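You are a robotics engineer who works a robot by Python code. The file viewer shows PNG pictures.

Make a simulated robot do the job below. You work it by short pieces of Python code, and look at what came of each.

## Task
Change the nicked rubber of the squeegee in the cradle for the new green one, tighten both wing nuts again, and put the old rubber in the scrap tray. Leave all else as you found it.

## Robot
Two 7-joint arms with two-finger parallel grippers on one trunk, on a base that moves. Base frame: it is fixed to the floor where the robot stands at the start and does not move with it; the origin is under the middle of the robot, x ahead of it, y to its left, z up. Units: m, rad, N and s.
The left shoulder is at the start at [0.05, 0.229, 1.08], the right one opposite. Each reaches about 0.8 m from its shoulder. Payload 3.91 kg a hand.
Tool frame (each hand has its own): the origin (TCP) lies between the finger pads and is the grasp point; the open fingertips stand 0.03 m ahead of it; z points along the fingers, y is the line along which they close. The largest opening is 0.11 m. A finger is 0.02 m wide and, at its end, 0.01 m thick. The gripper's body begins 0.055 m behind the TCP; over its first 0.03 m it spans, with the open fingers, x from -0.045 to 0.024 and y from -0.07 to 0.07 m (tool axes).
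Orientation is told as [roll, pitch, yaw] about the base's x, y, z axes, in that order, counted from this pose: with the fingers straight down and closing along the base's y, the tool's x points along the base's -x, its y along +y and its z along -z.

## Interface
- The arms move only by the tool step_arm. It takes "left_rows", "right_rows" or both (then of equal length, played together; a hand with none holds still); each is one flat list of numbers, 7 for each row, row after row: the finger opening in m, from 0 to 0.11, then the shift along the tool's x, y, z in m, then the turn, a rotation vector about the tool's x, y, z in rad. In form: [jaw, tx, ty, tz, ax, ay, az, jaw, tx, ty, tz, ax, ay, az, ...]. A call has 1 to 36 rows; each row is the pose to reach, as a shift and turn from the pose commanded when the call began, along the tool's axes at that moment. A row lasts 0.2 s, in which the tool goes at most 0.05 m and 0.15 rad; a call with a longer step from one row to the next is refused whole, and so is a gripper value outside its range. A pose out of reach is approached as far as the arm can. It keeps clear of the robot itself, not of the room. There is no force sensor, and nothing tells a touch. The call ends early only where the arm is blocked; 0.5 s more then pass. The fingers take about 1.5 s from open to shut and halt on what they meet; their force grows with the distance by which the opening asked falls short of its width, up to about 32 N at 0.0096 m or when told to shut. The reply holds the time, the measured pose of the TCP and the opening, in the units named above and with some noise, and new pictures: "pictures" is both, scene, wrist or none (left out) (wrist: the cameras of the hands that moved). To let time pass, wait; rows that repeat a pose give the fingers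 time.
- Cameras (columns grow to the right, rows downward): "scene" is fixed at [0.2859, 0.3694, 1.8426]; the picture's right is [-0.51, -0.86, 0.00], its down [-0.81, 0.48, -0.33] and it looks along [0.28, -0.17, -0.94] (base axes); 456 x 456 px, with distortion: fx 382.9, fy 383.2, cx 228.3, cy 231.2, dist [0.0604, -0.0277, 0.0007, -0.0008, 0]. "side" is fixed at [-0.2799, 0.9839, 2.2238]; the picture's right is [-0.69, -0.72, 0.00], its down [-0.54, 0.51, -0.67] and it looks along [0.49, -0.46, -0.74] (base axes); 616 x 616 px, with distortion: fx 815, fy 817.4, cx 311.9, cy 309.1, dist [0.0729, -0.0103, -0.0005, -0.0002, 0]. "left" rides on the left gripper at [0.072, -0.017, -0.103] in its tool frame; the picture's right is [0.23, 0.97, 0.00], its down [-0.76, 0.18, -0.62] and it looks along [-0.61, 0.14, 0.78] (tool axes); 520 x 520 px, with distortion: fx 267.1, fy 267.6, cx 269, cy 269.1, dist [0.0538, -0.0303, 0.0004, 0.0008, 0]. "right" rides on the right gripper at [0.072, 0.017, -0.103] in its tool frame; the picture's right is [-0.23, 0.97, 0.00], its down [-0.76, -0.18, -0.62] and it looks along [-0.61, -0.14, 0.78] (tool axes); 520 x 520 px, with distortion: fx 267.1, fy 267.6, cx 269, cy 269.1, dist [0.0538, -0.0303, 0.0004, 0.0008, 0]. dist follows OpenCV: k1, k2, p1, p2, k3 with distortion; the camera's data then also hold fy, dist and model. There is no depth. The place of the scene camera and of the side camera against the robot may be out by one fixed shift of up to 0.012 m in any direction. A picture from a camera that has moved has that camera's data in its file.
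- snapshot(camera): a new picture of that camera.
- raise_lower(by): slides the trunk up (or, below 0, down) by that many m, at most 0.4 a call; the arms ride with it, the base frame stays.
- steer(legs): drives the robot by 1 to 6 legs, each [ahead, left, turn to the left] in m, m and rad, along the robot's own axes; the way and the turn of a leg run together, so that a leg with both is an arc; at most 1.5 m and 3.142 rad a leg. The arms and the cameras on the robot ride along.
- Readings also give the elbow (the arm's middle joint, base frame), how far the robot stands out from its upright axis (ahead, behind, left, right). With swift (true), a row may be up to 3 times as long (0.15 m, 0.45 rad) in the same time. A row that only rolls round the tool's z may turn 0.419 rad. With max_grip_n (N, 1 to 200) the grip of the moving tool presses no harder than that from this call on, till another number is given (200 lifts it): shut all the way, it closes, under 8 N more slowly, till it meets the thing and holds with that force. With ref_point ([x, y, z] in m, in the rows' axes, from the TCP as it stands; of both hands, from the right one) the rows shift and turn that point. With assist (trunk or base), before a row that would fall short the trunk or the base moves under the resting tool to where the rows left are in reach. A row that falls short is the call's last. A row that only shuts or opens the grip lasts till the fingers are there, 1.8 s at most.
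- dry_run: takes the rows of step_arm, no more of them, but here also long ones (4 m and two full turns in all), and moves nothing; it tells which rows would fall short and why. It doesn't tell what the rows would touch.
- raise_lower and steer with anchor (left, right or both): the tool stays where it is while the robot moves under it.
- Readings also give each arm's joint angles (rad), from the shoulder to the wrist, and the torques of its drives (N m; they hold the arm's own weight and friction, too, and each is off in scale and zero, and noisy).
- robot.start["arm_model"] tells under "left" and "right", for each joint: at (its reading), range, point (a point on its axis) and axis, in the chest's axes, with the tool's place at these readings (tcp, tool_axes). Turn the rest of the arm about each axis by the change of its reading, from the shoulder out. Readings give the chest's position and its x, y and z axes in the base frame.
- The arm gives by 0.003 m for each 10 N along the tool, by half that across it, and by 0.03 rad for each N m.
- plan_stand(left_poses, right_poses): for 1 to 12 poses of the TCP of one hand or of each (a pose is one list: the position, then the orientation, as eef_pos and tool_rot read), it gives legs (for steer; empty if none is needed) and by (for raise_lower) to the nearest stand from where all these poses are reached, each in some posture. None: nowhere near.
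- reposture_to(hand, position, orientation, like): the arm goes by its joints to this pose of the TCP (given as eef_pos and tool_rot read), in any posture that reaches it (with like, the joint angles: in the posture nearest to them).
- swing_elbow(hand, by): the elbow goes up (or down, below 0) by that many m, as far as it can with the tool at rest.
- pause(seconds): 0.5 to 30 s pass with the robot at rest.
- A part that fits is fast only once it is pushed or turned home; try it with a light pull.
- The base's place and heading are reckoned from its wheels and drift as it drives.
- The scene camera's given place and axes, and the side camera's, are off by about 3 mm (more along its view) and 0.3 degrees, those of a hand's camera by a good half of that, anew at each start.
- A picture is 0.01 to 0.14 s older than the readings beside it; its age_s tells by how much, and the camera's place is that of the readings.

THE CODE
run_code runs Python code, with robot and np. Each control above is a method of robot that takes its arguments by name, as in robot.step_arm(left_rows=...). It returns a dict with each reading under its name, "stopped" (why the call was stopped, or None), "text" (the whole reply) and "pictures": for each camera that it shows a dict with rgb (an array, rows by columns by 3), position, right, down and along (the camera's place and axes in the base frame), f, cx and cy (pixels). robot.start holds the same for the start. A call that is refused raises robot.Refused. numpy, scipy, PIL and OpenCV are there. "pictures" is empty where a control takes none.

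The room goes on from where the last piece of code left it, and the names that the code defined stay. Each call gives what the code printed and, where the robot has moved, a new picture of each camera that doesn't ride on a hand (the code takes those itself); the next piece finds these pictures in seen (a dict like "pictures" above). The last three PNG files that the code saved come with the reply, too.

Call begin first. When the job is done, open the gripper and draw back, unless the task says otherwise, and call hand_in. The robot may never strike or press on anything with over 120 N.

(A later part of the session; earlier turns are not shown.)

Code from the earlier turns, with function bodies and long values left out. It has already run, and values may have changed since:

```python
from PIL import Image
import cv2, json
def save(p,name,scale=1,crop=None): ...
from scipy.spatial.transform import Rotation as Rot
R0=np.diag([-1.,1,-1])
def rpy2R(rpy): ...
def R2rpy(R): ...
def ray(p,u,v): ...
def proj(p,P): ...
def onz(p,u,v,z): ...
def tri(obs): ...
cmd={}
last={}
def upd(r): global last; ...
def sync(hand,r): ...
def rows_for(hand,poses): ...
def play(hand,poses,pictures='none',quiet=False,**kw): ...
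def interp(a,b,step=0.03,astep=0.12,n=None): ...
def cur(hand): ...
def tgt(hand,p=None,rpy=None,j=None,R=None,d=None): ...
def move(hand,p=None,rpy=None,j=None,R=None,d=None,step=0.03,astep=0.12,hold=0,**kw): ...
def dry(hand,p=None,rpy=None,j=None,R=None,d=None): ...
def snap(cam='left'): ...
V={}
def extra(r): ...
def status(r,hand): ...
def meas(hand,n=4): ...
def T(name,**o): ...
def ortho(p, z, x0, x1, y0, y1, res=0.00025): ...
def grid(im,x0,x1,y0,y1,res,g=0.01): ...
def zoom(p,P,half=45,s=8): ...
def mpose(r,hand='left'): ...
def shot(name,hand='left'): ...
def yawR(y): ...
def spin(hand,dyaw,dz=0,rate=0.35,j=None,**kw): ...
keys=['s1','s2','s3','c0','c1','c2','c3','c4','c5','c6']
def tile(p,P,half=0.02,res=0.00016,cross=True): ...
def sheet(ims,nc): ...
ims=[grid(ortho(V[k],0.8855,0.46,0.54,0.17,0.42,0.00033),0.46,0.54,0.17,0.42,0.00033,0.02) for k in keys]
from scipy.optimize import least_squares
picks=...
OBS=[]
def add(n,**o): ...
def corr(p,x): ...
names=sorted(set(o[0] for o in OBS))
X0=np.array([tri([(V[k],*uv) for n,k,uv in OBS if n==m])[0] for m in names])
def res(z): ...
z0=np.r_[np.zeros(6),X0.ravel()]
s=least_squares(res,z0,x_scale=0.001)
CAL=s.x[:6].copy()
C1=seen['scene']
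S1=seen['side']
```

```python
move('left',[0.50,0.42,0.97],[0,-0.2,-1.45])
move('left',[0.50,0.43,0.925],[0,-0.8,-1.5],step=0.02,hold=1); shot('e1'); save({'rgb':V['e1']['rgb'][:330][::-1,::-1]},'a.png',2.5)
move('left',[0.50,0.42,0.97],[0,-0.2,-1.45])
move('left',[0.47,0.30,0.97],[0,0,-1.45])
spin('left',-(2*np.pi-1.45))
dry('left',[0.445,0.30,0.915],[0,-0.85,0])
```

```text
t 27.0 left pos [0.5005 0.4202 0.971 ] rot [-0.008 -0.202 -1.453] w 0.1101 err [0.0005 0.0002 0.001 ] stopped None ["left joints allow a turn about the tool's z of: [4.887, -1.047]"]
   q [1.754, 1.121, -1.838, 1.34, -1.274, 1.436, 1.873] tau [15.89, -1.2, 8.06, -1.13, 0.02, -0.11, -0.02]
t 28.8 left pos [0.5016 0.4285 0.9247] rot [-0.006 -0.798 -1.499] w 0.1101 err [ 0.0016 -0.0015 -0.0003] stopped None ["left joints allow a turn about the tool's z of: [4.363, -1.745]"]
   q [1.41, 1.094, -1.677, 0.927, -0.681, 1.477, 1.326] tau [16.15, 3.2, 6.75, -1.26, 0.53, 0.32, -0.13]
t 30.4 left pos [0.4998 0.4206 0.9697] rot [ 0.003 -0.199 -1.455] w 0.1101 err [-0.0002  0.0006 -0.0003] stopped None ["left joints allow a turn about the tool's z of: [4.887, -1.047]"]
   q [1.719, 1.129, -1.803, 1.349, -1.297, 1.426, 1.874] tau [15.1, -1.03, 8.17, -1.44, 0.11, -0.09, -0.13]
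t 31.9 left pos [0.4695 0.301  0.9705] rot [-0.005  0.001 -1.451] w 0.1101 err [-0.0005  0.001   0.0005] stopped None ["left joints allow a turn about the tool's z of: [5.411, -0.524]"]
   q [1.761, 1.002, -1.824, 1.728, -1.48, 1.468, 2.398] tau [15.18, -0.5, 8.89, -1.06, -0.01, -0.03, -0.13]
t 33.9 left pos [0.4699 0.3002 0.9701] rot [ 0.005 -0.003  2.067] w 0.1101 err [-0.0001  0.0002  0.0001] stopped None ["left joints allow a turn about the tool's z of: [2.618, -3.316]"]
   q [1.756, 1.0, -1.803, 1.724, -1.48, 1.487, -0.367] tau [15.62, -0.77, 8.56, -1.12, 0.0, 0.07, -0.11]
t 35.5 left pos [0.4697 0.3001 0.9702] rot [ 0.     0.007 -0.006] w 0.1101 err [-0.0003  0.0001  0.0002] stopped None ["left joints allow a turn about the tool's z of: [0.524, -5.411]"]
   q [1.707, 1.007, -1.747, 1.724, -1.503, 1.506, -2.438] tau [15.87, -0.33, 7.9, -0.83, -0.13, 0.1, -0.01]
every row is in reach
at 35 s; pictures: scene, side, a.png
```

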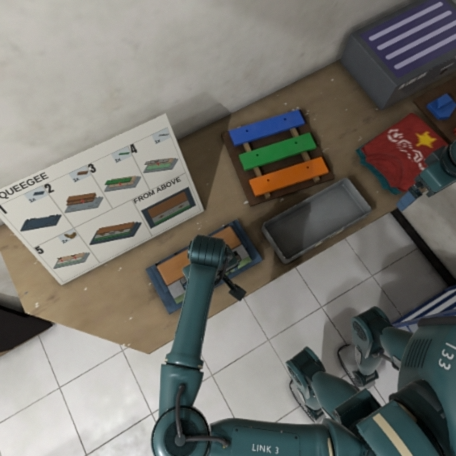

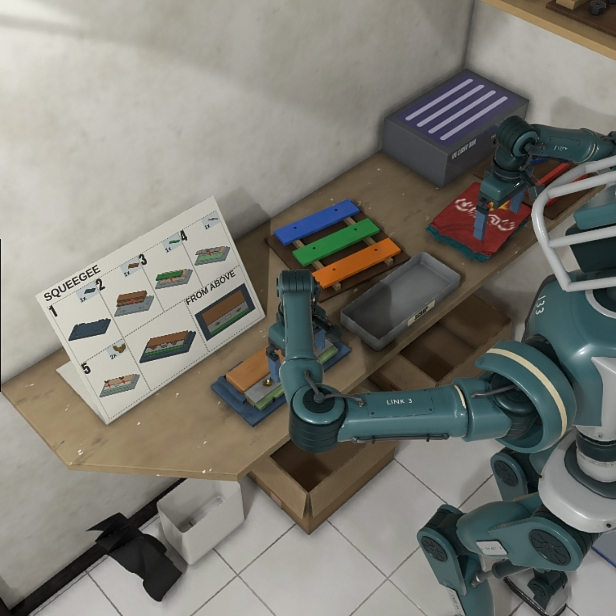

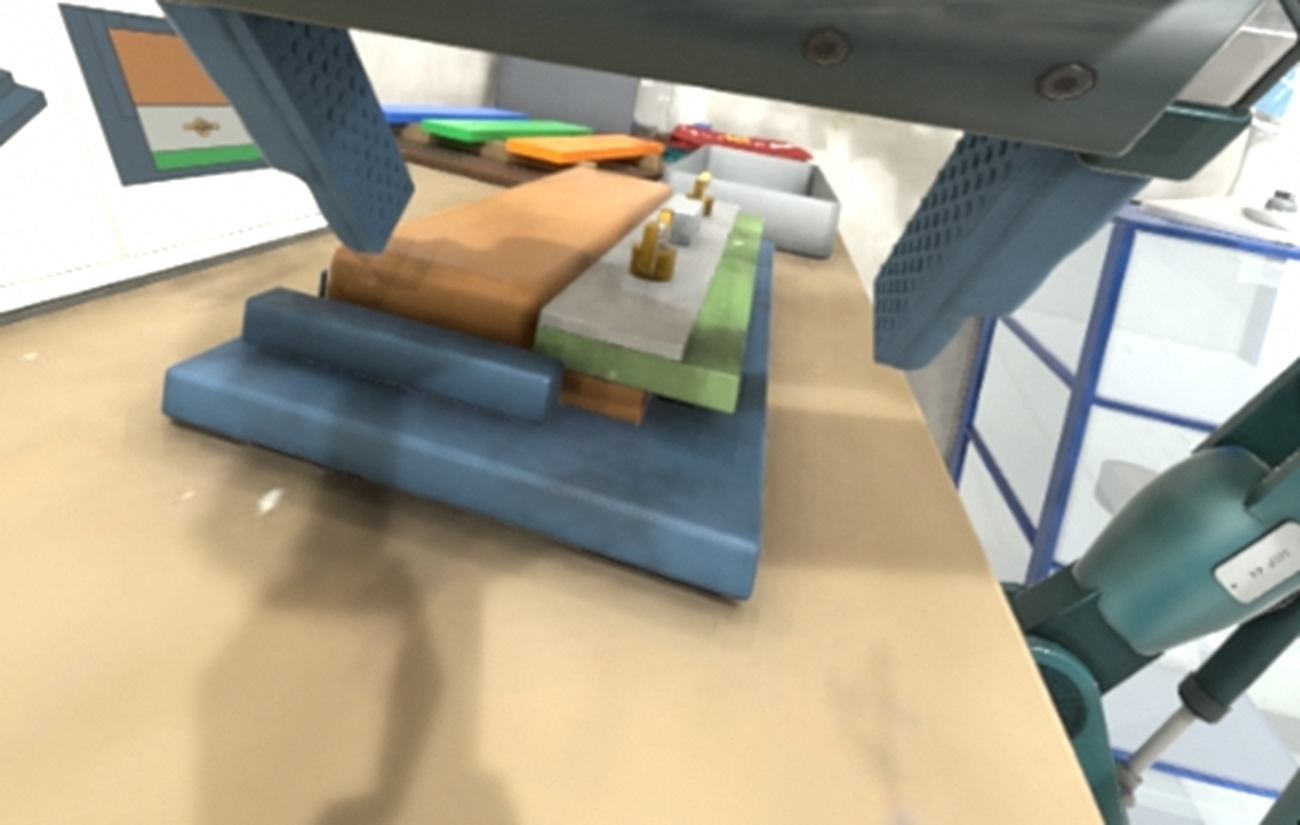

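```python
move('left',[0.445,0.30,0.96],[0,-0.85,0])
move('left',[0.445,0.30,0.915],[0,-0.85,0],step=0.015,hold=1); shot('f1'); save({'rgb':V['f1']['rgb'][:330][::-1,::-1]},'a.png',2.5)
move('left',[0.47,0.30,0.97],[0,-0.3,0])
def flipuv(u,v,s=2.5,H=330): return 519-((u+0.5)/s-0.5),H-1-((v+0.5)/s-0.5)
def ony(p,u,v,y):
    o,d=ray(p,u,v); return o+d*(y-o[1])/d[1]
def onx(p,u,v,x):
    o,d=ray(p,u,v); return o+d*(x-o[0])/d[0]
for nm,c in (('raw',np.zeros(6)),('cal',CAL)):
    p=corr(V['e1'],c);print(nm)
    for n,uv in dict(strip_top_front=(683,352),strip_bot_front=(682,360),strip_back_top=(541,317),rub_top_front=(740,375),rub_bot_front=(735,412),rub_back_top=(538,328),ledge_top=(646,390),ledge_bot=(641,421),woodtop=(535,288),wood_back=(335,252)).items():
        print('  ',n,ony(p,*flipuv(*uv),0.4028))
    for n,uv in dict(cr_top=(757,545),cr_bot=(748,600)).items():
        print('  ',n,ony(p,*flipuv(*uv),0.433))
```

```text
t 37.4 left pos [0.4436 0.3008 0.9607] rot [-0.003 -0.845 -0.002] w 0.1101 err [-0.0014  0.0008  0.0007] stopped None ["left joints allow a turn about the tool's z of: [1.222, -4.887]"]
   q [1.499, 1.407, -1.789, 2.349, -2.609, 0.988, -1.845] tau [9.34, 1.4, 7.22, 0.13, -0.52, -0.35, -0.07]
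t 38.4 left pos [0.4454 0.3002 0.9153] rot [-0.001 -0.845  0.   ] w 0.1101 err [0.0004 0.0002 0.0003] stopped None ["left joints allow a turn about the tool's z of: [1.396, -4.887]"]
   q [1.379, 1.36, -1.834, 2.293, -2.796, 0.935, -1.724] tau [10.13, 2.26, 6.86, 0.52, -0.52, -0.2, -0.1]
t 39.9 left pos [0.4696 0.3006 0.9706] rot [-0.002 -0.299 -0.007] w 0.1101 err [-0.0004  0.0006  0.0006] stopped None ["left joints allow a turn about the tool's z of: [0.698, -5.236]"]
   q [1.691, 1.152, -1.742, 1.969, -1.772, 1.292, -2.297] tau [13.38, 0.44, 8.26, -0.79, -0.31, -0.36, 0.0]
raw
   strip_top_front [0.4857 0.4028 0.8845]
   strip_bot_front [0.4856 0.4028 0.8826]
   strip_back_top [0.5207 0.4028 0.8842]
   rub_top_front [0.4721 0.4028 0.8827]
   rub_bot_front [0.4717 0.4028 0.8739]
   rub_back_top [0.521  0.4028 0.8813]
   ledge_top [0.4926 0.4028 0.8734]
   ledge_bot [0.4924 0.4028 0.8657]
   woodtop [0.5234 0.4028 0.8908]
   wood_back [0.578  0.4028 0.8876]
   cr_top [0.4641 0.433  0.8652]
   cr_bot [0.4638 0.433  0.8545]
cal
   strip_top_front [0.4849 0.4028 0.8864]
   strip_bot_front [0.4848 0.4028 0.8844]
   strip_back_top [0.5208 0.4028 0.886 ]
   rub_top_front [0.4711 0.4028 0.8845]
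   rub_bot_front [0.4706 0.4028 0.8756]
   rub_back_top [0.5212 0.4028 0.8831]
   ledge_top [0.492  0.4028 0.875 ]
   ledge_bot [0.4919 0.4028 0.8672]
   woodtop [0.5236 0.4028 0.8928]
   wood_back [0.5795 0.4028 0.8896]
   cr_top [0.4628 0.433  0.8661]
   cr_bot [0.4625 0.433  0.8551]
at 40 s; pictures: scene, side, a.png
```

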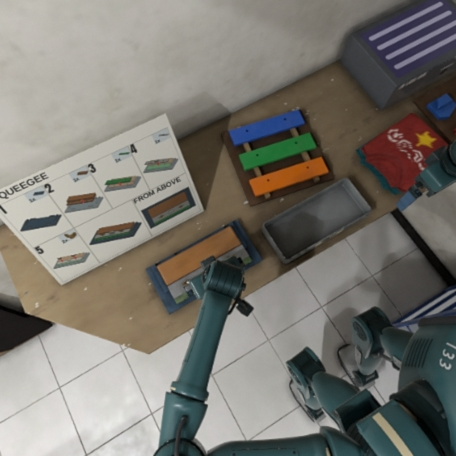

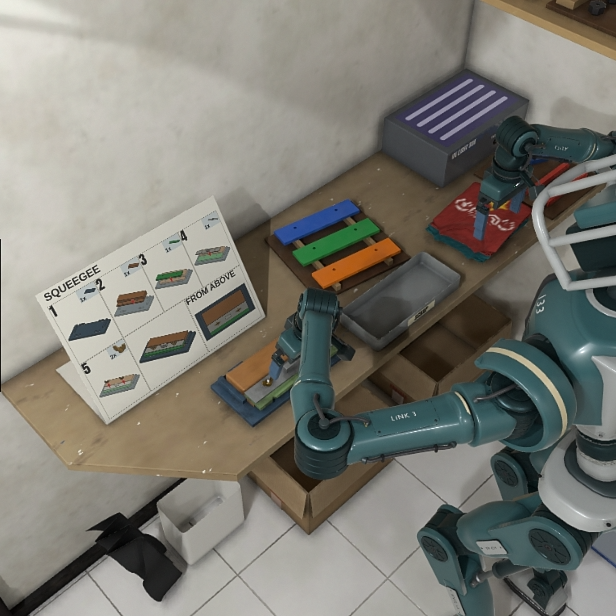

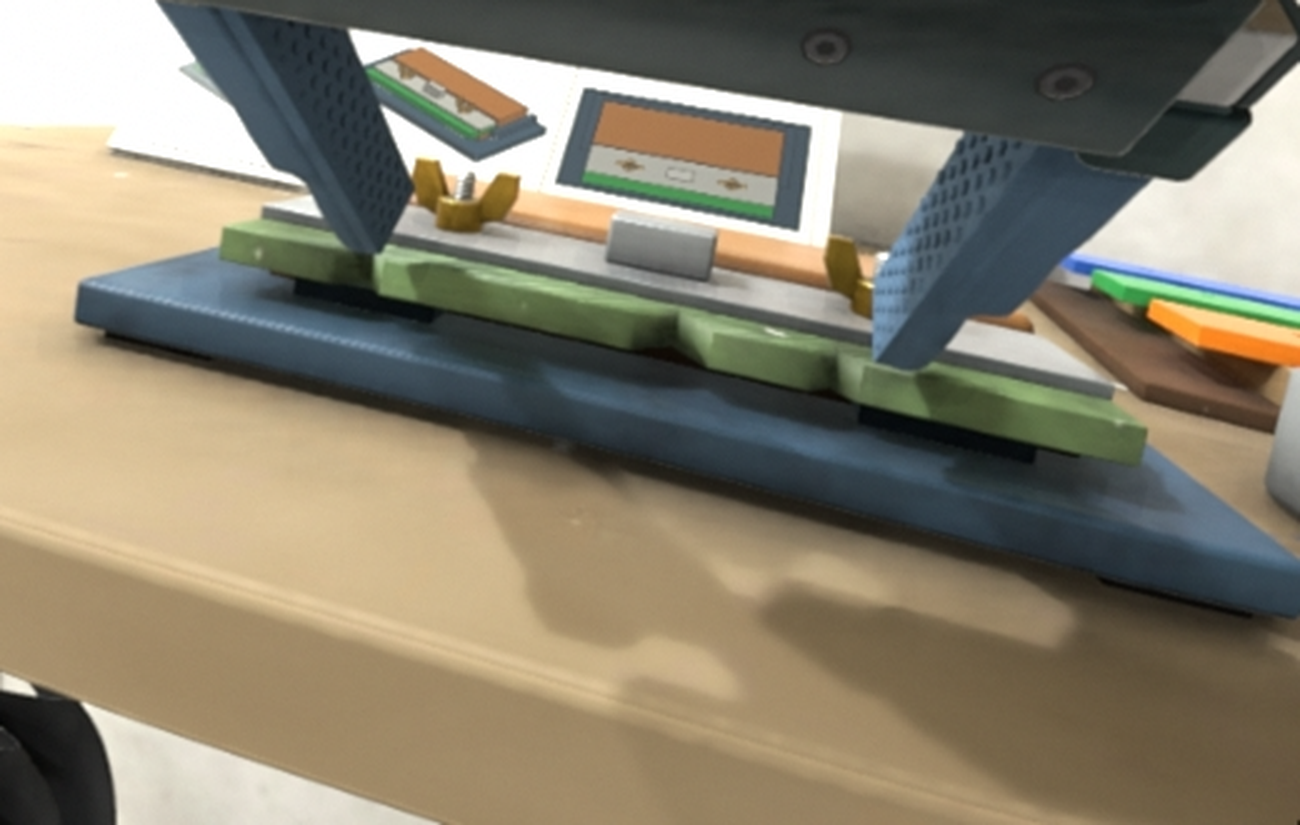

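```python
def jaw(hand,j,n=1,**kw):
    return play(hand,[tgt(hand,j=j)]*n,**kw)
move('left',[0.55,0.295,0.96],[0,0,0])
ims=[]
for j in (0.11,0.07,0.032,0.0):
    jaw('left',j,quiet=True); r=robot.pause(seconds=0.5);upd(r); p=shot('j%d'%int(j*1000)); p['w']=r['left_gripper_width']; print(p['w'])
    for nm,c,col in (('raw',np.zeros(6),(255,0,0)),('cal',CAL,(0,255,0))):
        if nm=='raw': im=np.array(Image.fromarray(p['rgb']).crop((130,160,410,290)).resize((1400,650),Image.BICUBIC))
        for sx in (-1,1):
            for sy in (-1,1):
                u,v=proj(corr(p,c),p['tp']+p['tR']@np.array([0.01*sx,sy*p['w']/2,0.03]))[0]
                cv2.circle(im,(int((u+0.5-130)*5),int((v+0.5-160)*5)),3,col,-1)
    ims.append(im)
Image.fromarray(np.vstack(ims[:2])).save('a.png');Image.fromarray(np.vstack(ims[2:])).save('b.png')
move('left',[0.55,0.295,0.927],[0,0,0],step=0.01,hold=1)
for z in np.arange(0.925,0.9159,-0.001):
    r=move('left',[0.55,0.295,z],hold=1,quiet=True); e=r['left_eef_pos'][2]-z
    print(round(z,4),r['left_eef_pos'],round(e,4),r['left_joint torques'])
    if e>0.0018: break
move('left',[0.55,0.295,0.96],step=0.015)
```

```text
t 40.9 left pos [0.5507 0.2958 0.9604] rot [-0.003  0.014 -0.008] w 0.1101 err [0.0007 0.0008 0.0004] stopped None ["left joints allow a turn about the tool's z of: [0.349, -5.585]"]
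   q [1.639, 0.773, -1.719, 1.314, -1.487, 1.496, -2.616] tau [18.74, 1.06, 7.55, -0.68, -0.07, -0.1, -0.02]
0.1101
0.0702
0.0319
0.0001
t 47.2 left pos [0.5493 0.2955 0.9264] rot [ 0.     0.008 -0.006] w 0.0001 err [-0.0007  0.0005 -0.0006] stopped None ["left joints allow a turn about the tool's z of: [0.349, -5.585]"]
   q [1.58, 0.77, -1.731, 1.311, -1.517, 1.429, -2.611] tau [19.07, 0.53, 7.34, -1.06, -0.12, -0.15, -0.06]
0.925 [0.551, 0.2953, 0.9261] 0.0011 [18.69, 0.13, 7.57, -1.22, -0.08, -0.12, -0.06]
0.924 [0.5506, 0.2947, 0.9241] 0.0001 [18.88, 0.75, 7.58, -0.93, -0.04, -0.02, -0.07]
0.923 [0.5506, 0.2946, 0.9228] -0.0002 [18.6, 0.4, 7.37, -1.18, -0.12, -0.13, -0.05]
0.922 [0.5503, 0.2953, 0.9224] 0.0004 [18.86, 0.63, 7.44, -1.22, -0.08, -0.06, -0.07]
0.921 [0.5503, 0.2953, 0.9224] 0.0014 [17.88, 0.52, 6.96, -0.63, -0.09, -0.05, -0.08]
0.92 [0.5503, 0.2953, 0.9223] 0.0023 [16.7, 0.57, 6.04, -1.04, -0.02, -0.15, -0.04]
t 51.3 left pos [0.5501 0.2954 0.9596] rot [-0.002  0.009 -0.004] w 0.0001 err [ 0.0001  0.0004 -0.0004] stopped None ["left joints allow a turn about the tool's z of: [0.349, -5.585]"]
   q [1.632, 0.778, -1.707, 1.321, -1.499, 1.497, -2.609] tau [19.31, 0.22, 7.97, -1.27, -0.09, 0.0, -0.05]
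at 51 s; pictures: scene, side, a.png, b.png
```

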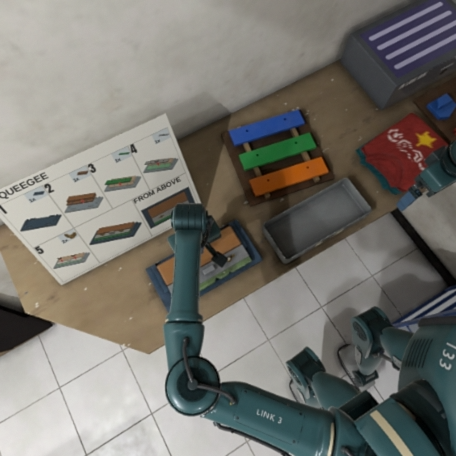

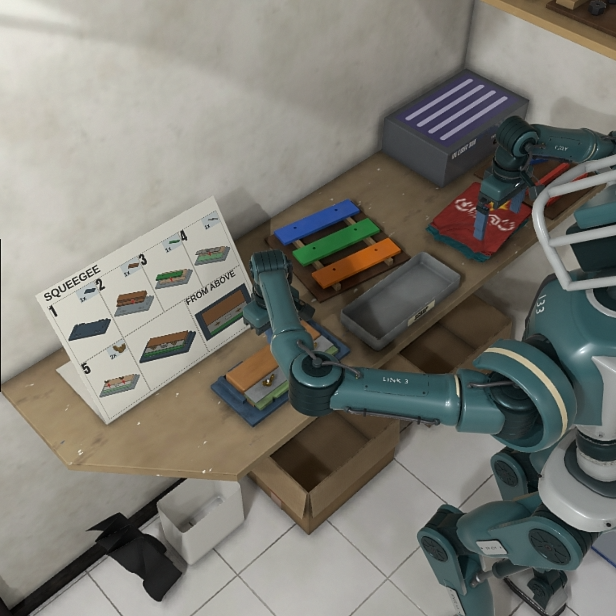

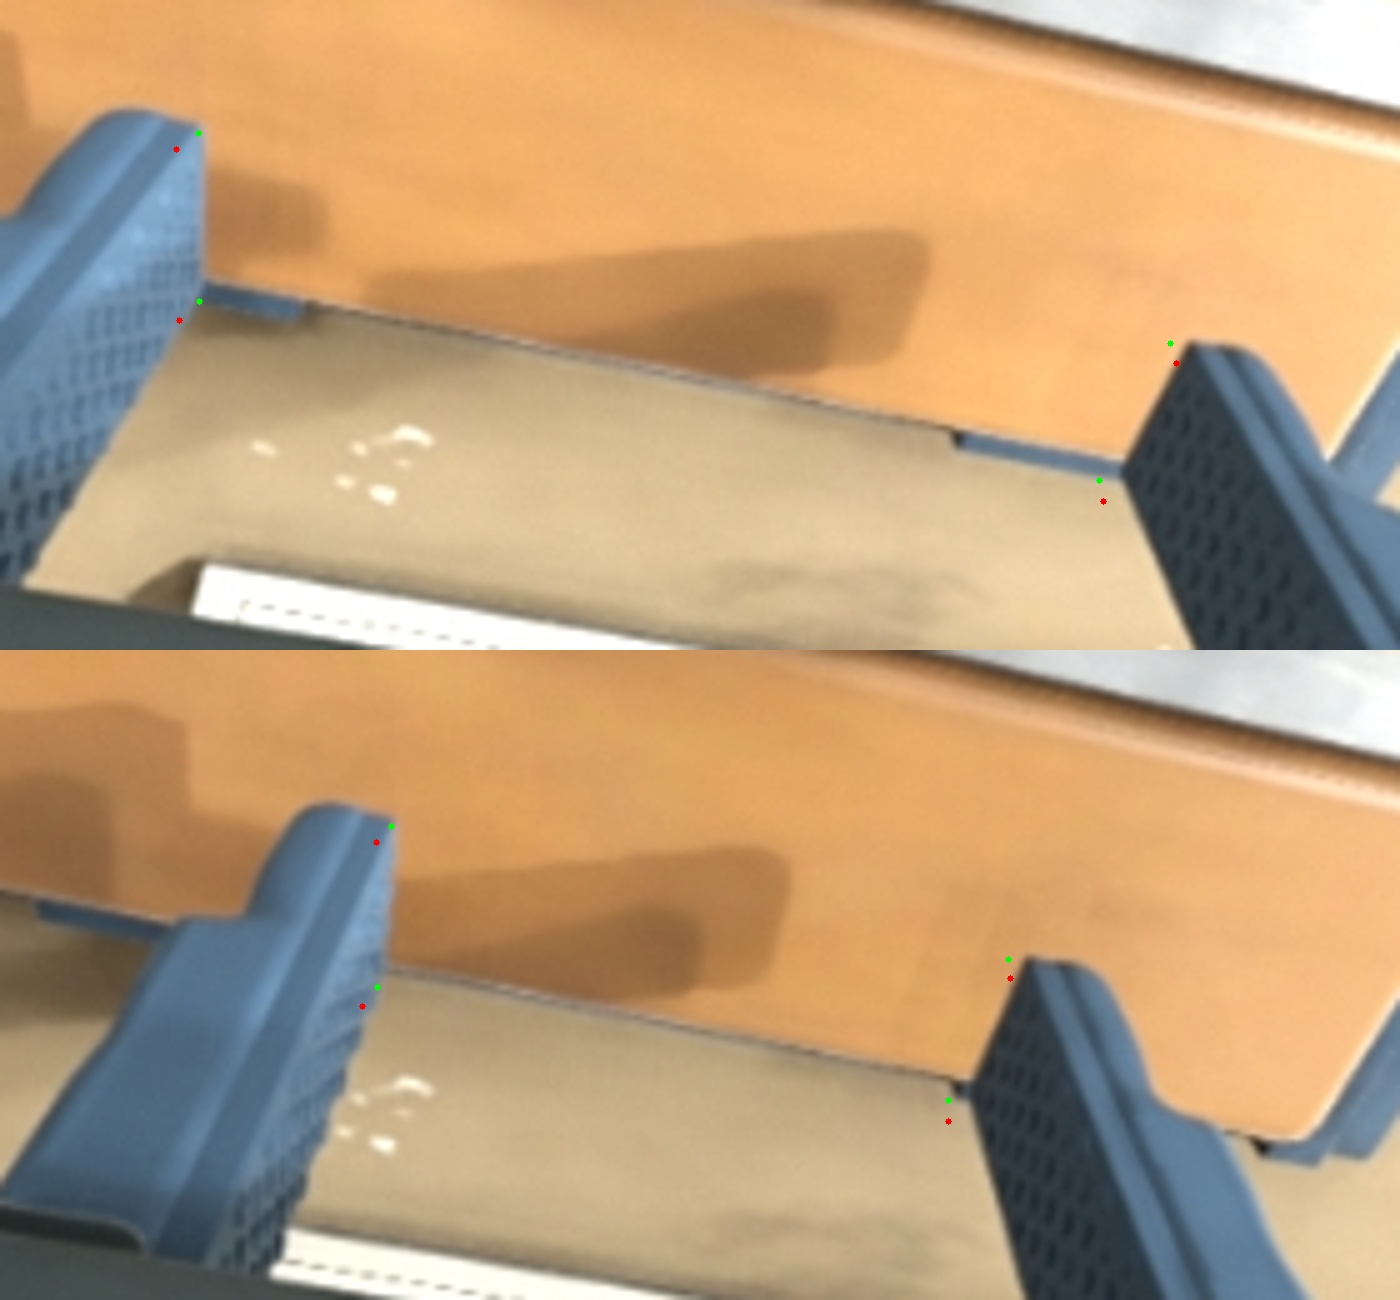

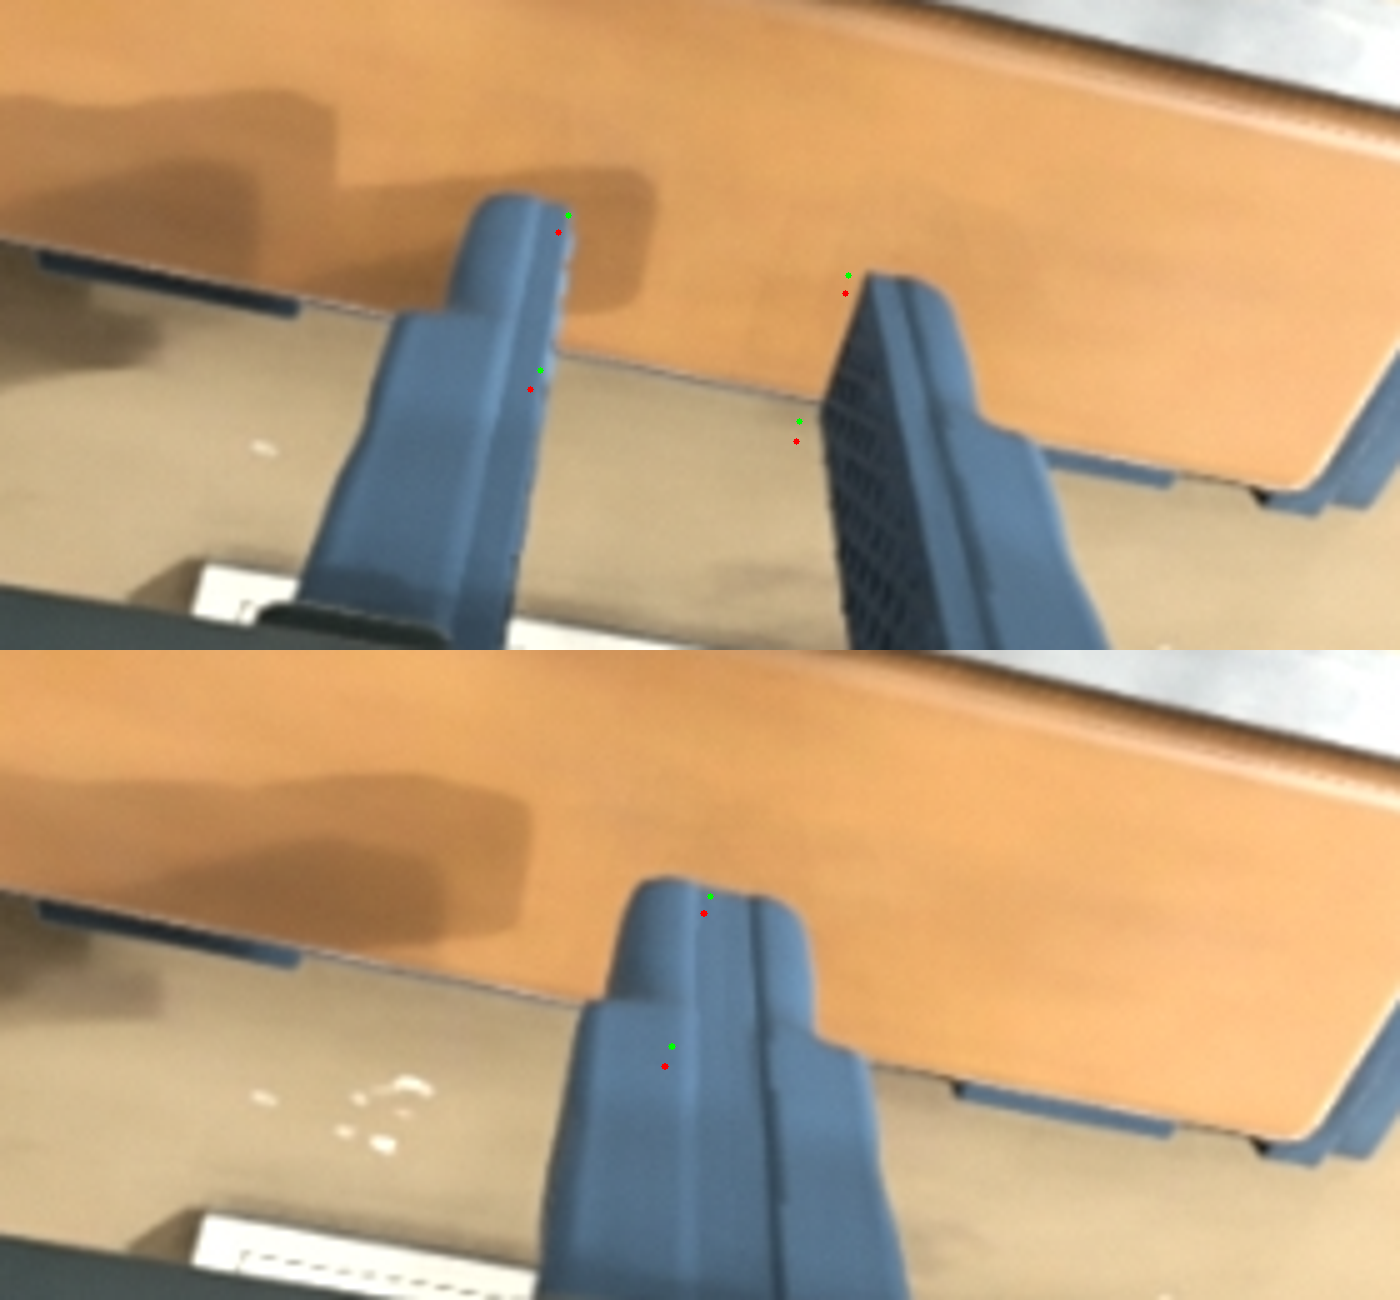

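```python
FO=[('j110',1,-1,202,127),('j110',-1,-1,204,288),('j110',1,1,1190,342),('j110',-1,1,1122,470),('j70',1,-1,395,170),('j70',1,1,1028,308),('j70',-1,1,970,442),('j32',1,-1,572,208),('j32',1,1,868,272),('j32',-1,1,820,410)]
def addf(n,k,u,v): OBS.append((n,k,np.array(flipuv(u,v))))
addf('snL','e1',683,352);addf('snL','f1',263,207);addf('snR','f1',1113,385);addf('spot','f1',775,331);addf('spot','e1',738,242)
addf('LL','f1',427,160);addf('LR','f1',509,176);addf('RL','f1',840,238);addf('speck','f1',578,516)
addf('cnL','e1',757,545);addf('cnL','f1',79,284)
vk=sorted(set(o[1] for o in OBS))
def corr2(p,x,e):
    q=corr(p,x);Re=Rot.from_rotvec(e[3:]).as_matrix()
    piv=q['position']+np.array(q['along'])*0.05+np.array(q['down'])*0.07
    q['position']=piv+Re@(q['position']-piv)+e[:3]
    for a in ('right','down','along'): q[a]=Re@q[a]
    return q
nN=len(names)
def res2(z):
    X=z[8:8+3*nN].reshape(-1,3);E=z[8+3*nN:].reshape(-1,6);out=[]
    cams={k:corr2(V[k],z[:6],E[i]) for i,k in enumerate(vk)}
    for n,k,uv in OBS: out+=list((proj(cams[k],X[names.index(n)])[0]-uv)/0.6)
    for k,sx,sy,u,v in FO:
        p=V[k];uv=np.array([(u+0.5)/5-0.5+130,(v+0.5)/5-0.5+160])
        out+=list((proj(corr(p,z[:6]),p['tp']+p['tR']@np.array([(0.01+z[6])*sx,sy*(p['w']/2+z[7]),0.03]))[0]-uv)/0.5)
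    return np.r_[out,z[:3]/0.0025,z[3:6]/0.003,z[6:8]/0.001,(E[:,:3]/0.0005).ravel(),(E[:,3:]/0.002).ravel()]
z0=np.r_[CAL,0,0,s.x[6:],np.zeros(6*len(vk))]
s2=least_squares(res2,z0,x_scale=0.001,max_nfev=8)
print(s2.x[:8],np.sqrt(np.mean(s2.fun[:2*len(OBS)]**2))*0.6);print(s2.fun[2*len(OBS):2*len(OBS)+20]*0.5)
for n,X in zip(names,s2.x[8:8+3*nN].reshape(-1,3)): print(n,X)
for k,e in zip(vk,s2.x[8+3*nN:].reshape(-1,6)): print(k,e)
```

```text
[-0.0022  0.004  -0.0047  0.0017  0.0013  0.0014 -0.0004  0.0012] 0.30874776535075527
[-0.2945  0.2032 -0.5922  0.1461 -0.5997 -0.2758 -0.7897  0.2026 -0.4626
  0.1133 -0.3872 -0.2023 -0.4601 -0.0768 -0.6576  0.2313 -0.1543  0.2841
 -0.0904  0.4941]
LL [0.5023 0.3661 0.9079]
LR [0.5024 0.3407 0.9079]
RL [0.5025 0.2468 0.9082]
RR [0.5024 0.2215 0.9081]
cnL [0.4621 0.4319 0.8666]
cnR [0.4632 0.155  0.8657]
snL [0.4847 0.4032 0.8885]
snR [0.4852 0.1844 0.889 ]
speck [0.4417 0.2967 0.8529]
spot [0.4799 0.2614 0.8858]
c0 [-0.0006 -0.0001 -0.0002 -0.0006  0.0017  0.0004]
c1 [-0.0008  0.0001 -0.0002  0.0001  0.002  -0.0001]
c2 [-0.0008 -0.0009 -0.     -0.0027  0.0021 -0.0007]
c3 [ 0.0002 -0.0012  0.     -0.003  -0.0004  0.0008]
c4 [ 0.0011 -0.0002 -0.     -0.0009 -0.0028 -0.0006]
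c5 [ 0.0004 -0.0004 -0.0003 -0.0008 -0.0011 -0.0004]
c6 [ 0.0009  0.0003  0.0003  0.0006 -0.0024 -0.    ]
e1 [ 0.0005  0.0001  0.0004 -0.0007 -0.001   0.0006]
f1 [ 0.0003  0.0002  0.0008  0.0009 -0.0025 -0.0005]
s0 [-0.0001  0.0002 -0.0001  0.0007  0.0004 -0.0001]
s1 [-0.0002  0.0009 -0.0002  0.0026  0.0011  0.0001]
s2 [-0.0004  0.0005 -0.0003  0.0012  0.0011  0.0001]
s3 [-0.0003  0.0004 -0.0001  0.0009  0.0003 -0.0003]
s4 [-0.0001  0.0002 -0.0002  0.0003  0.0005  0.0013]
at 51 s; pictures: none, as the robot has not moved
```

```python
CAL=s2.x[:6].copy()
_shot=shot
def shot(name,hand='left'):
    p=snap(hand); p['tp'],p['tR']=mpose(last,hand); p['q']=last[hand+'_joint angles']; p['w']=last[hand+'_gripper_width']
    if hand=='left': p=corr(p,CAL)
    V[name]=p; return p
SL=np.array([0.5023,0.3534]);SR=np.array([0.5024,0.2342])
def closeup(p,marks=(),box=(190,160,350,280),s=6):
    im=np.array(Image.fromarray(p['rgb']).crop(box).resize(((box[2]-box[0])*s,(box[3]-box[1])*s),Image.BICUBIC))
    for P in marks:
        u,v=proj(p,P)[0]; cv2.circle(im,(int((u+0.5-box[0])*s),int((v+0.5-box[1])*s)),2,(255,0,0),-1)
    return im
def tooltile(p,zt,half=0.03,res=0.0001,c=(0,0)):
    # rectified view on the plane tool z = zt ; up = -x tool, left = +y tool
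    q=dict(p);A=p['tR']@R0
    q['position']=A.T@(np.array(p['position'])-p['tp'])
    for a in ('right','down','along'): q[a]=A.T@np.array(p[a])
    return tile(q,[c[0],c[1],-zt],half,res)
move('left',[*SL,0.96],[0,0,0],j=0.045,hold=3)
move('left',[*SL,0.9255],step=0.008,hold=2)
p=shot('n0')
Image.fromarray(closeup(p,[[*SL,0.9045],[*SL,0.8875]])).save('a.png')
Image.fromarray(tooltile(p,p['tp'][2]-0.908)).save('b.png')
```

```text
t 52.5 left pos [0.5032 0.3525 0.9594] rot [-0.002  0.007 -0.004] w 0.0451 err [ 0.0009 -0.0009 -0.0006] stopped None ["left joints allow a turn about the tool's z of: [0.349, -5.585]"]
   q [1.646, 1.004, -1.726, 1.51, -1.52, 1.487, -2.646] tau [16.24, -0.06, 8.02, -1.1, -0.02, 0.07, -0.01]
t 54.0 left pos [0.5021 0.3533 0.9244] rot [-0.002  0.007 -0.004] w 0.0451 err [-0.0002 -0.0001 -0.0011] stopped None ["left joints allow a turn about the tool's z of: [0.349, -5.585]"]
   q [1.581, 0.998, -1.74, 1.503, -1.55, 1.415, -2.646] tau [16.58, 0.83, 8.13, -0.76, -0.06, 0.01, -0.06]
at 54 s; pictures: scene, side, a.png, b.png
```

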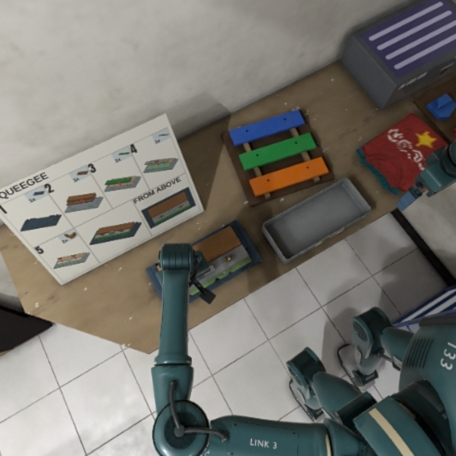

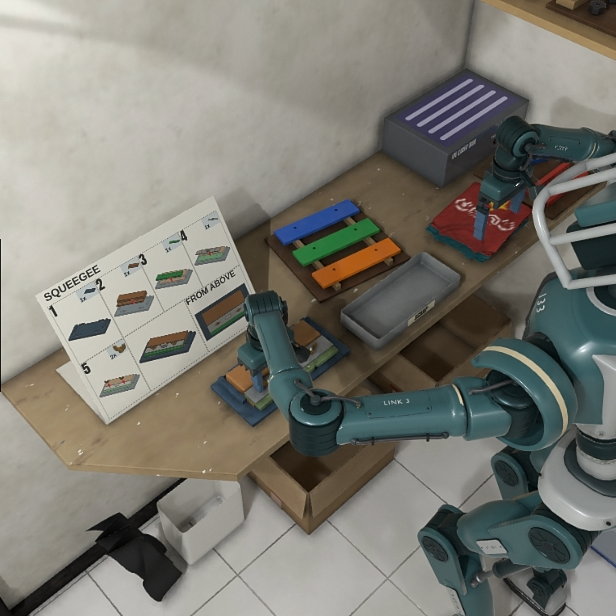

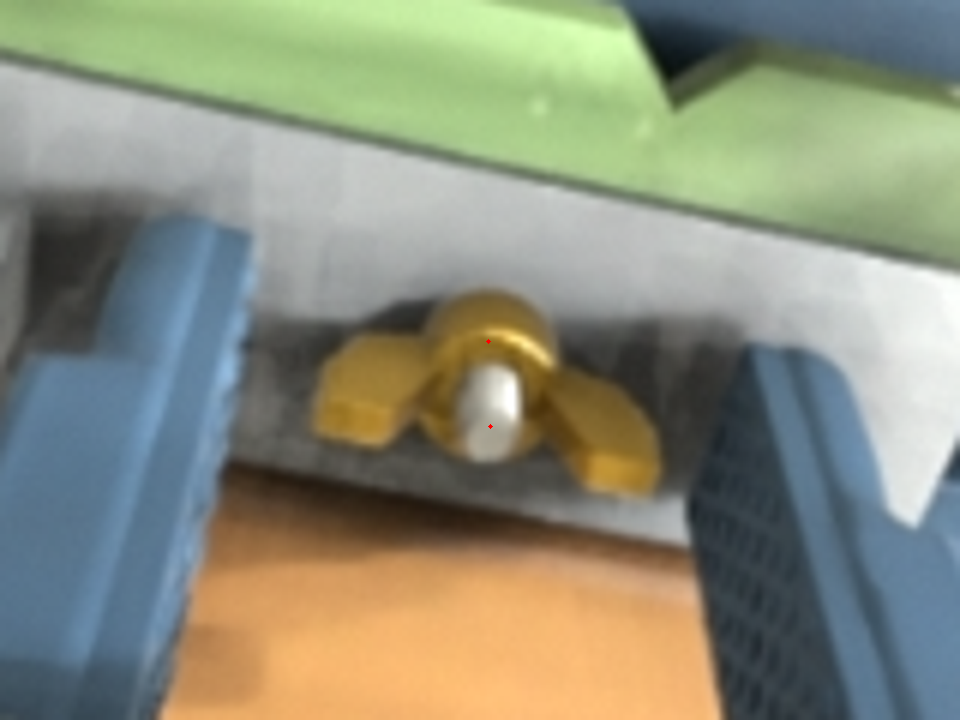

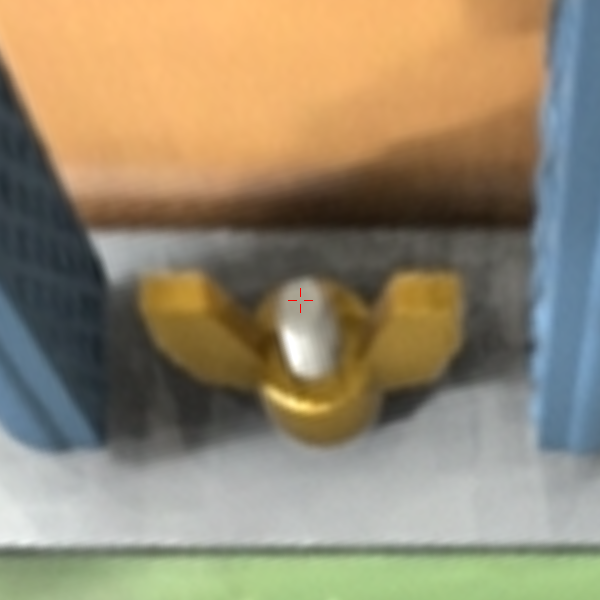

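```python
move('left',[0.5028,0.3534,0.9258],hold=1,quiet=True)
r=jaw('left',0.0,max_grip_n=200)
def rep(r,hand='left'):
    p,R=mpose(r,hand);c=cmd[hand]
    e=Rot.from_matrix(R@c['R'].T).as_rotvec()
    print('t',r['clock'],'p',p,'e(mm)',((p-c['p'])*1000).round(1),'yaw %.3f'%r[hand+'_tool_rot'][2],'erot',e.round(3),'w',r[hand+'_gripper_width'],'q7',r[hand+'_joint angles'][6],'tau',r[hand+'_joint torques'])
ims=[]
p=shot('n1');ims.append(closeup(p,s=4))
for i in range(5):
    r=spin('left',0.1,rate=0.05,quiet=True);rep(r)
    if i in (0,2,4): ims.append(closeup(shot('n2'),s=4))
Image.fromarray(sheet(ims,2)).save('a.png')
```

```text
t 55.4 left pos [0.5034 0.3547 0.9248] rot [-0.001  0.007 -0.004] w 0.0307 err [ 0.0006  0.0013 -0.001 ] stopped None ["left joints allow a turn about the tool's z of: [0.349, -5.585]"]
   q [1.581, 0.997, -1.74, 1.499, -1.55, 1.417, -2.646] tau [16.81, 0.46, 8.16, -0.61, 0.11, -0.1, -0.08]
t 56.1 p [0.5029 0.3544 0.9248] e(mm) [ 0.1  1.  -1. ] yaw 0.092 erot [-0.001  0.008 -0.008] w 0.0307 q7 -2.55 tau [16.63, 0.54, 8.55, -1.18, -0.02, 0.0, 0.03]
t 56.7 p [0.5029 0.3544 0.9248] e(mm) [ 0.1  1.  -1. ] yaw 0.193 erot [-0.001  0.01  -0.007] w 0.0307 q7 -2.449 tau [16.08, 1.36, 8.7, -0.88, -0.04, -0.11, 0.02]
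t 57.3 p [0.5029 0.3544 0.9248] e(mm) [ 0.1  1.  -1. ] yaw 0.293 erot [-0.001  0.008 -0.007] w 0.0307 q7 -2.349 tau [16.5, 0.33, 9.34, -1.03, -0.13, -0.62, 0.0]
t 58.0 p [0.5029 0.3545 0.9248] e(mm) [ 0.1  1.1 -1. ] yaw 0.396 erot [-0.003  0.007 -0.004] w 0.0307 q7 -2.25 tau [17.06, 1.13, 8.13, -1.65, -0.48, -0.05, 0.04]
t 58.7 p [0.5029 0.3545 0.9249] e(mm) [ 0.1  1.1 -0.9] yaw 0.494 erot [-0.004  0.009 -0.006] w 0.0307 q7 -2.149 tau [16.01, 1.36, 8.29, -0.66, -0.06, -0.08, 0.05]
at 59 s; pictures: scene, side, a.png
```

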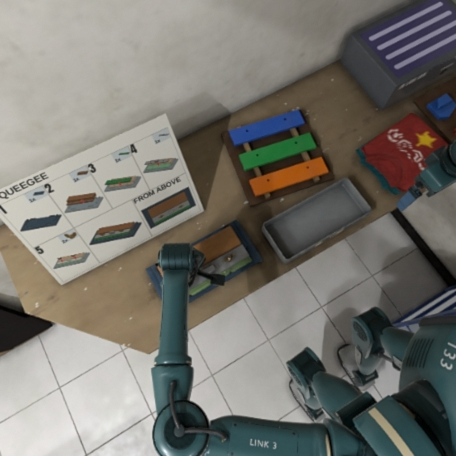

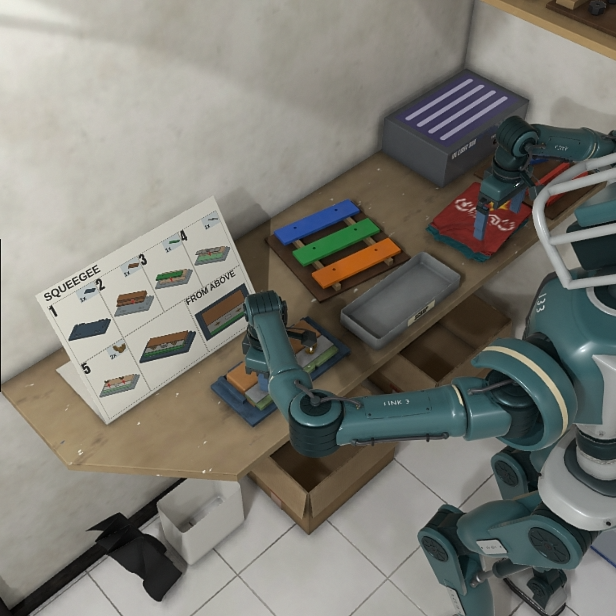

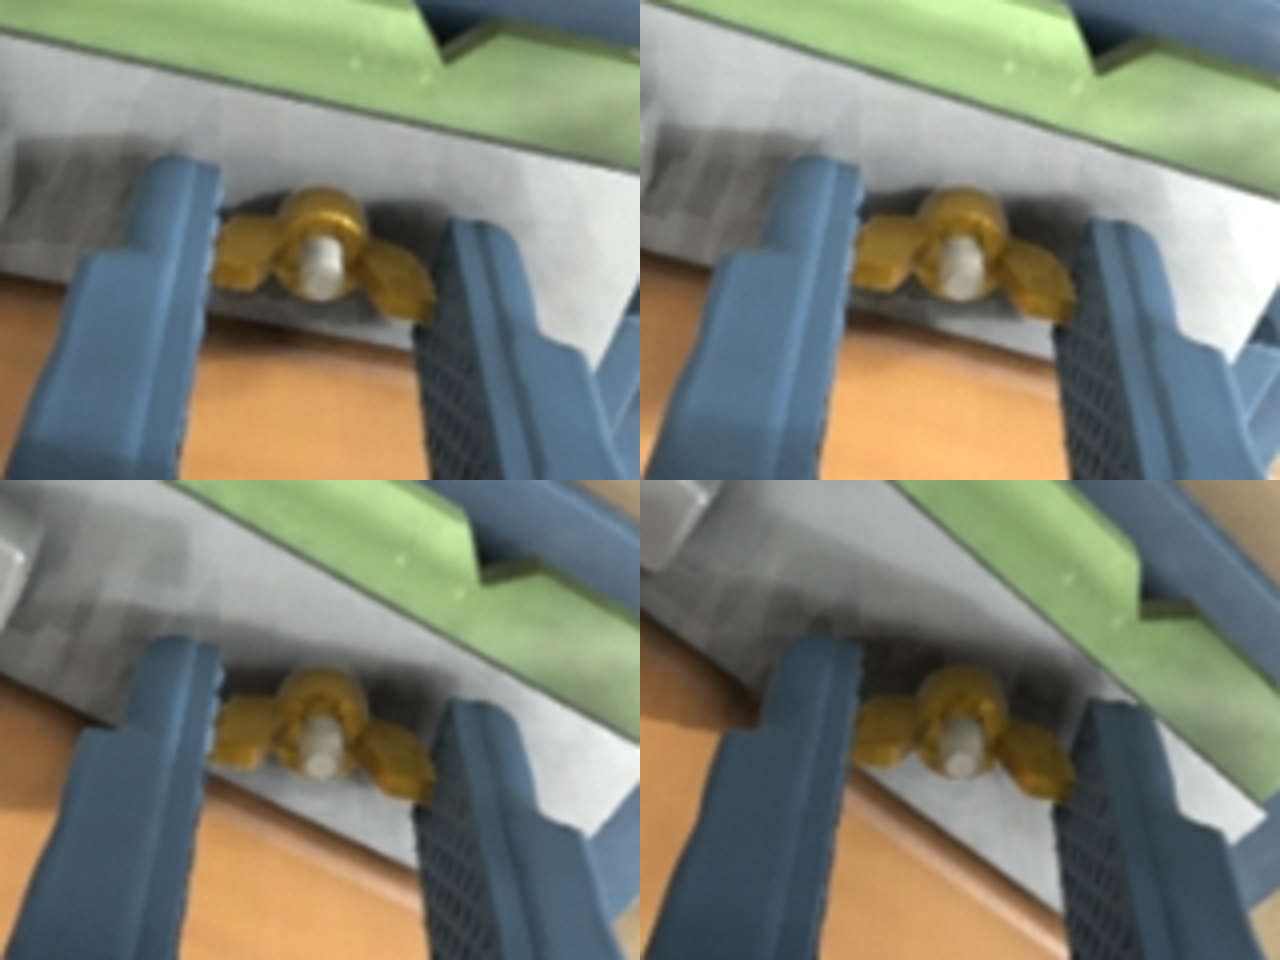

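```python
ims=[]
for i in range(6):
    r=spin('left',0.785,rate=0.2,quiet=True);rep(r)
    ims.append(closeup(shot('n2_%d'%i),s=3))
    if (r['left_eef_pos'][2]-cmd['left']['p'][2])>0.0005: move('left',d=[0,0,0.001],quiet=True)
Image.fromarray(sheet(ims,3)).save('a.png')
```

```text
t 59.8 p [0.5032 0.3529 0.9249] e(mm) [ 0.4 -0.5 -0.9] yaw 1.283 erot [-0.002  0.003 -0.002] w 0.0307 q7 -1.354 tau [15.81, 1.21, 8.6, -0.7, -0.12, 0.0, 0.0]
t 60.9 p [0.5033 0.3528 0.9251] e(mm) [ 0.5 -0.6 -0.7] yaw 2.070 erot [0.    0.004 0.   ] w 0.0307 q7 -0.569 tau [16.15, 1.46, 8.38, -0.75, -0.05, -0.02, -0.02]
t 62.0 p [0.5035 0.3529 0.9252] e(mm) [ 0.7 -0.5 -0.6] yaw 2.853 erot [ 0.002  0.006 -0.002] w 0.0307 q7 0.213 tau [15.86, 1.26, 8.47, -0.29, -0.07, -0.24, -0.02]
t 63.1 p [0.5035 0.3531 0.9253] e(mm) [ 0.7 -0.3 -0.5] yaw -2.644 erot [-0.002  0.004 -0.001] w 0.0307 q7 0.995 tau [16.03, 1.59, 8.6, -0.81, -0.07, -0.08, -0.04]
t 64.2 p [0.5036 0.3542 0.927 ] e(mm) [0.8 0.8 1.2] yaw -1.860 erot [-0.007  0.002 -0.002] w 0.0307 q7 1.78 tau [16.28, 1.4, 8.16, -0.87, -0.19, 0.18, -0.05]
t 65.7 p [0.5036 0.3542 0.9271] e(mm) [0.8 0.8 0.3] yaw -1.077 erot [-0.004 -0.    -0.004] w 0.0307 q7 2.566 tau [17.63, 1.21, 9.17, -0.98, -0.08, 0.02, -0.11]
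at 66 s; pictures: scene, side, a.png
```

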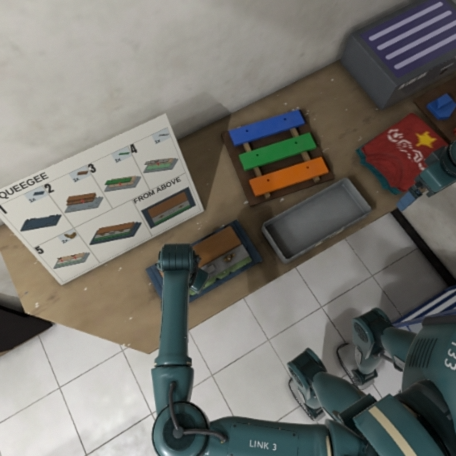

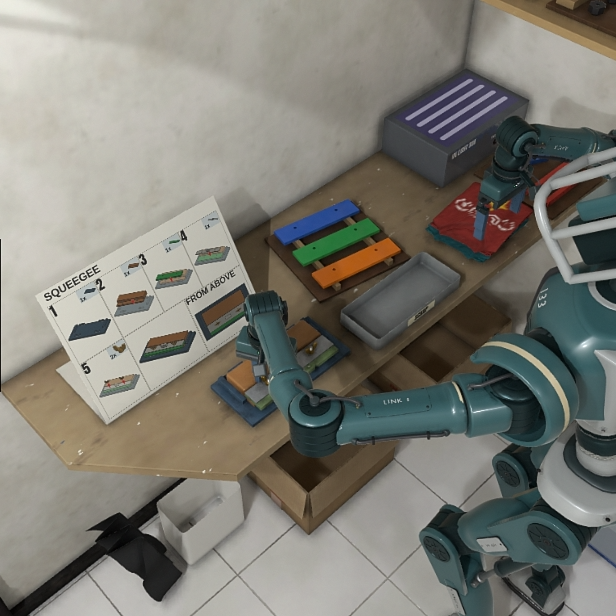

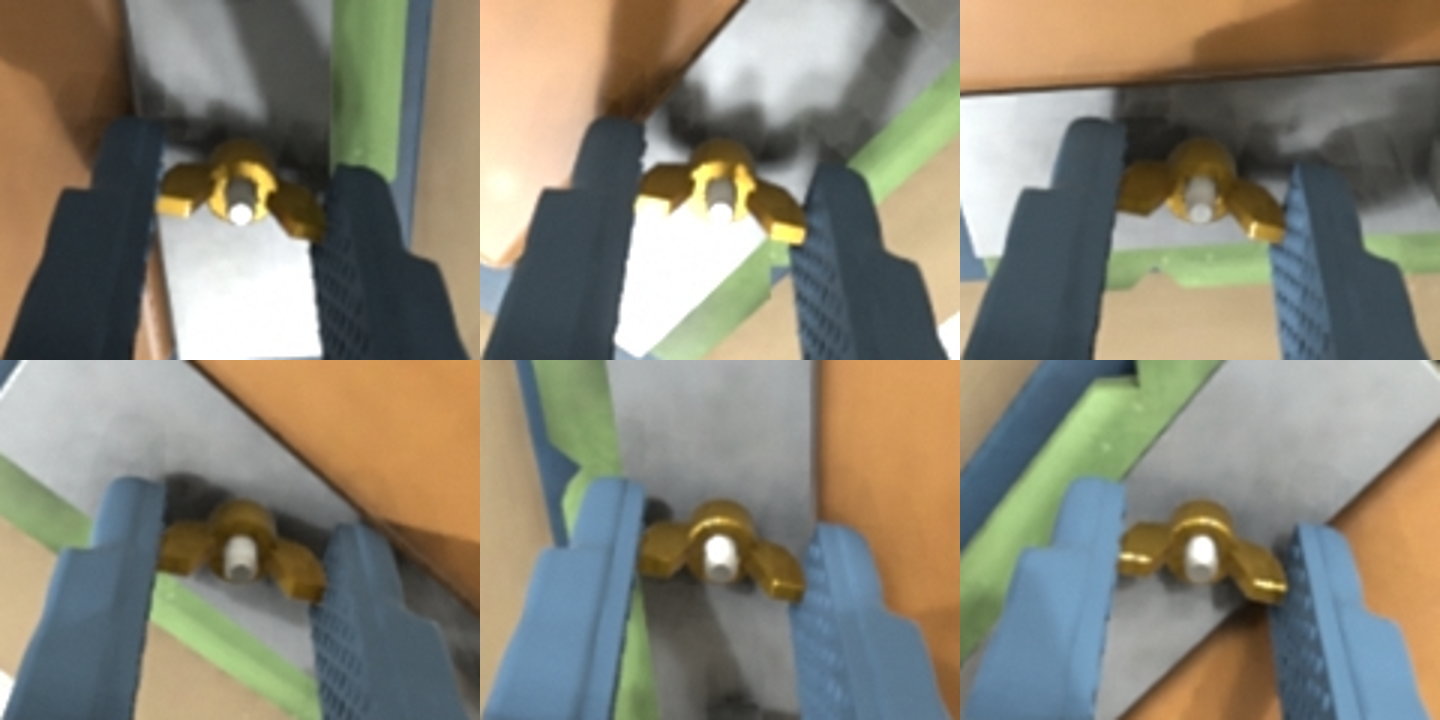

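```python
ims=[closeup(shot('t0'),s=4)]
for i in range(3):
    r=move('left',d=[0,0,0.001],hold=1,quiet=True);rep(r);ims.append(closeup(shot('t1'),s=4))
r=move('left',d=[0,0,-0.003],hold=1,quiet=True);rep(r)
Image.fromarray(sheet(ims,2)).save('a.png')
```

```text
t 66.2 p [0.5039 0.3543 0.9273] e(mm) [ 1.1  0.9 -0.5] yaw -1.079 erot [-0.005  0.002 -0.006] w 0.0307 q7 2.564 tau [18.98, 1.12, 10.18, -0.91, -0.01, 0.26, -0.16]
t 66.8 p [0.5028 0.354  0.9271] e(mm) [ 0.   0.6 -1.7] yaw -1.082 erot [-0.001  0.003 -0.009] w 0.0307 q7 2.562 tau [19.45, 1.14, 9.79, -0.97, -0.07, 0.16, -0.13]
t 67.5 p [0.503  0.3542 0.9277] e(mm) [ 0.2  0.8 -2.1] yaw -1.082 erot [-0.001  0.003 -0.009] w 0.0307 q7 2.562 tau [19.57, 1.78, 10.41, -0.48, 0.0, 0.09, -0.01]
t 68.0 p [0.5028 0.3546 0.9257] e(mm) [ 0.   1.2 -1.1] yaw -1.080 erot [-0.008 -0.001 -0.007] w 0.0307 q7 2.559 tau [17.69, 1.35, 9.24, -0.53, -0.12, -0.18, -0.01]
at 68 s; pictures: scene, side, a.png
```

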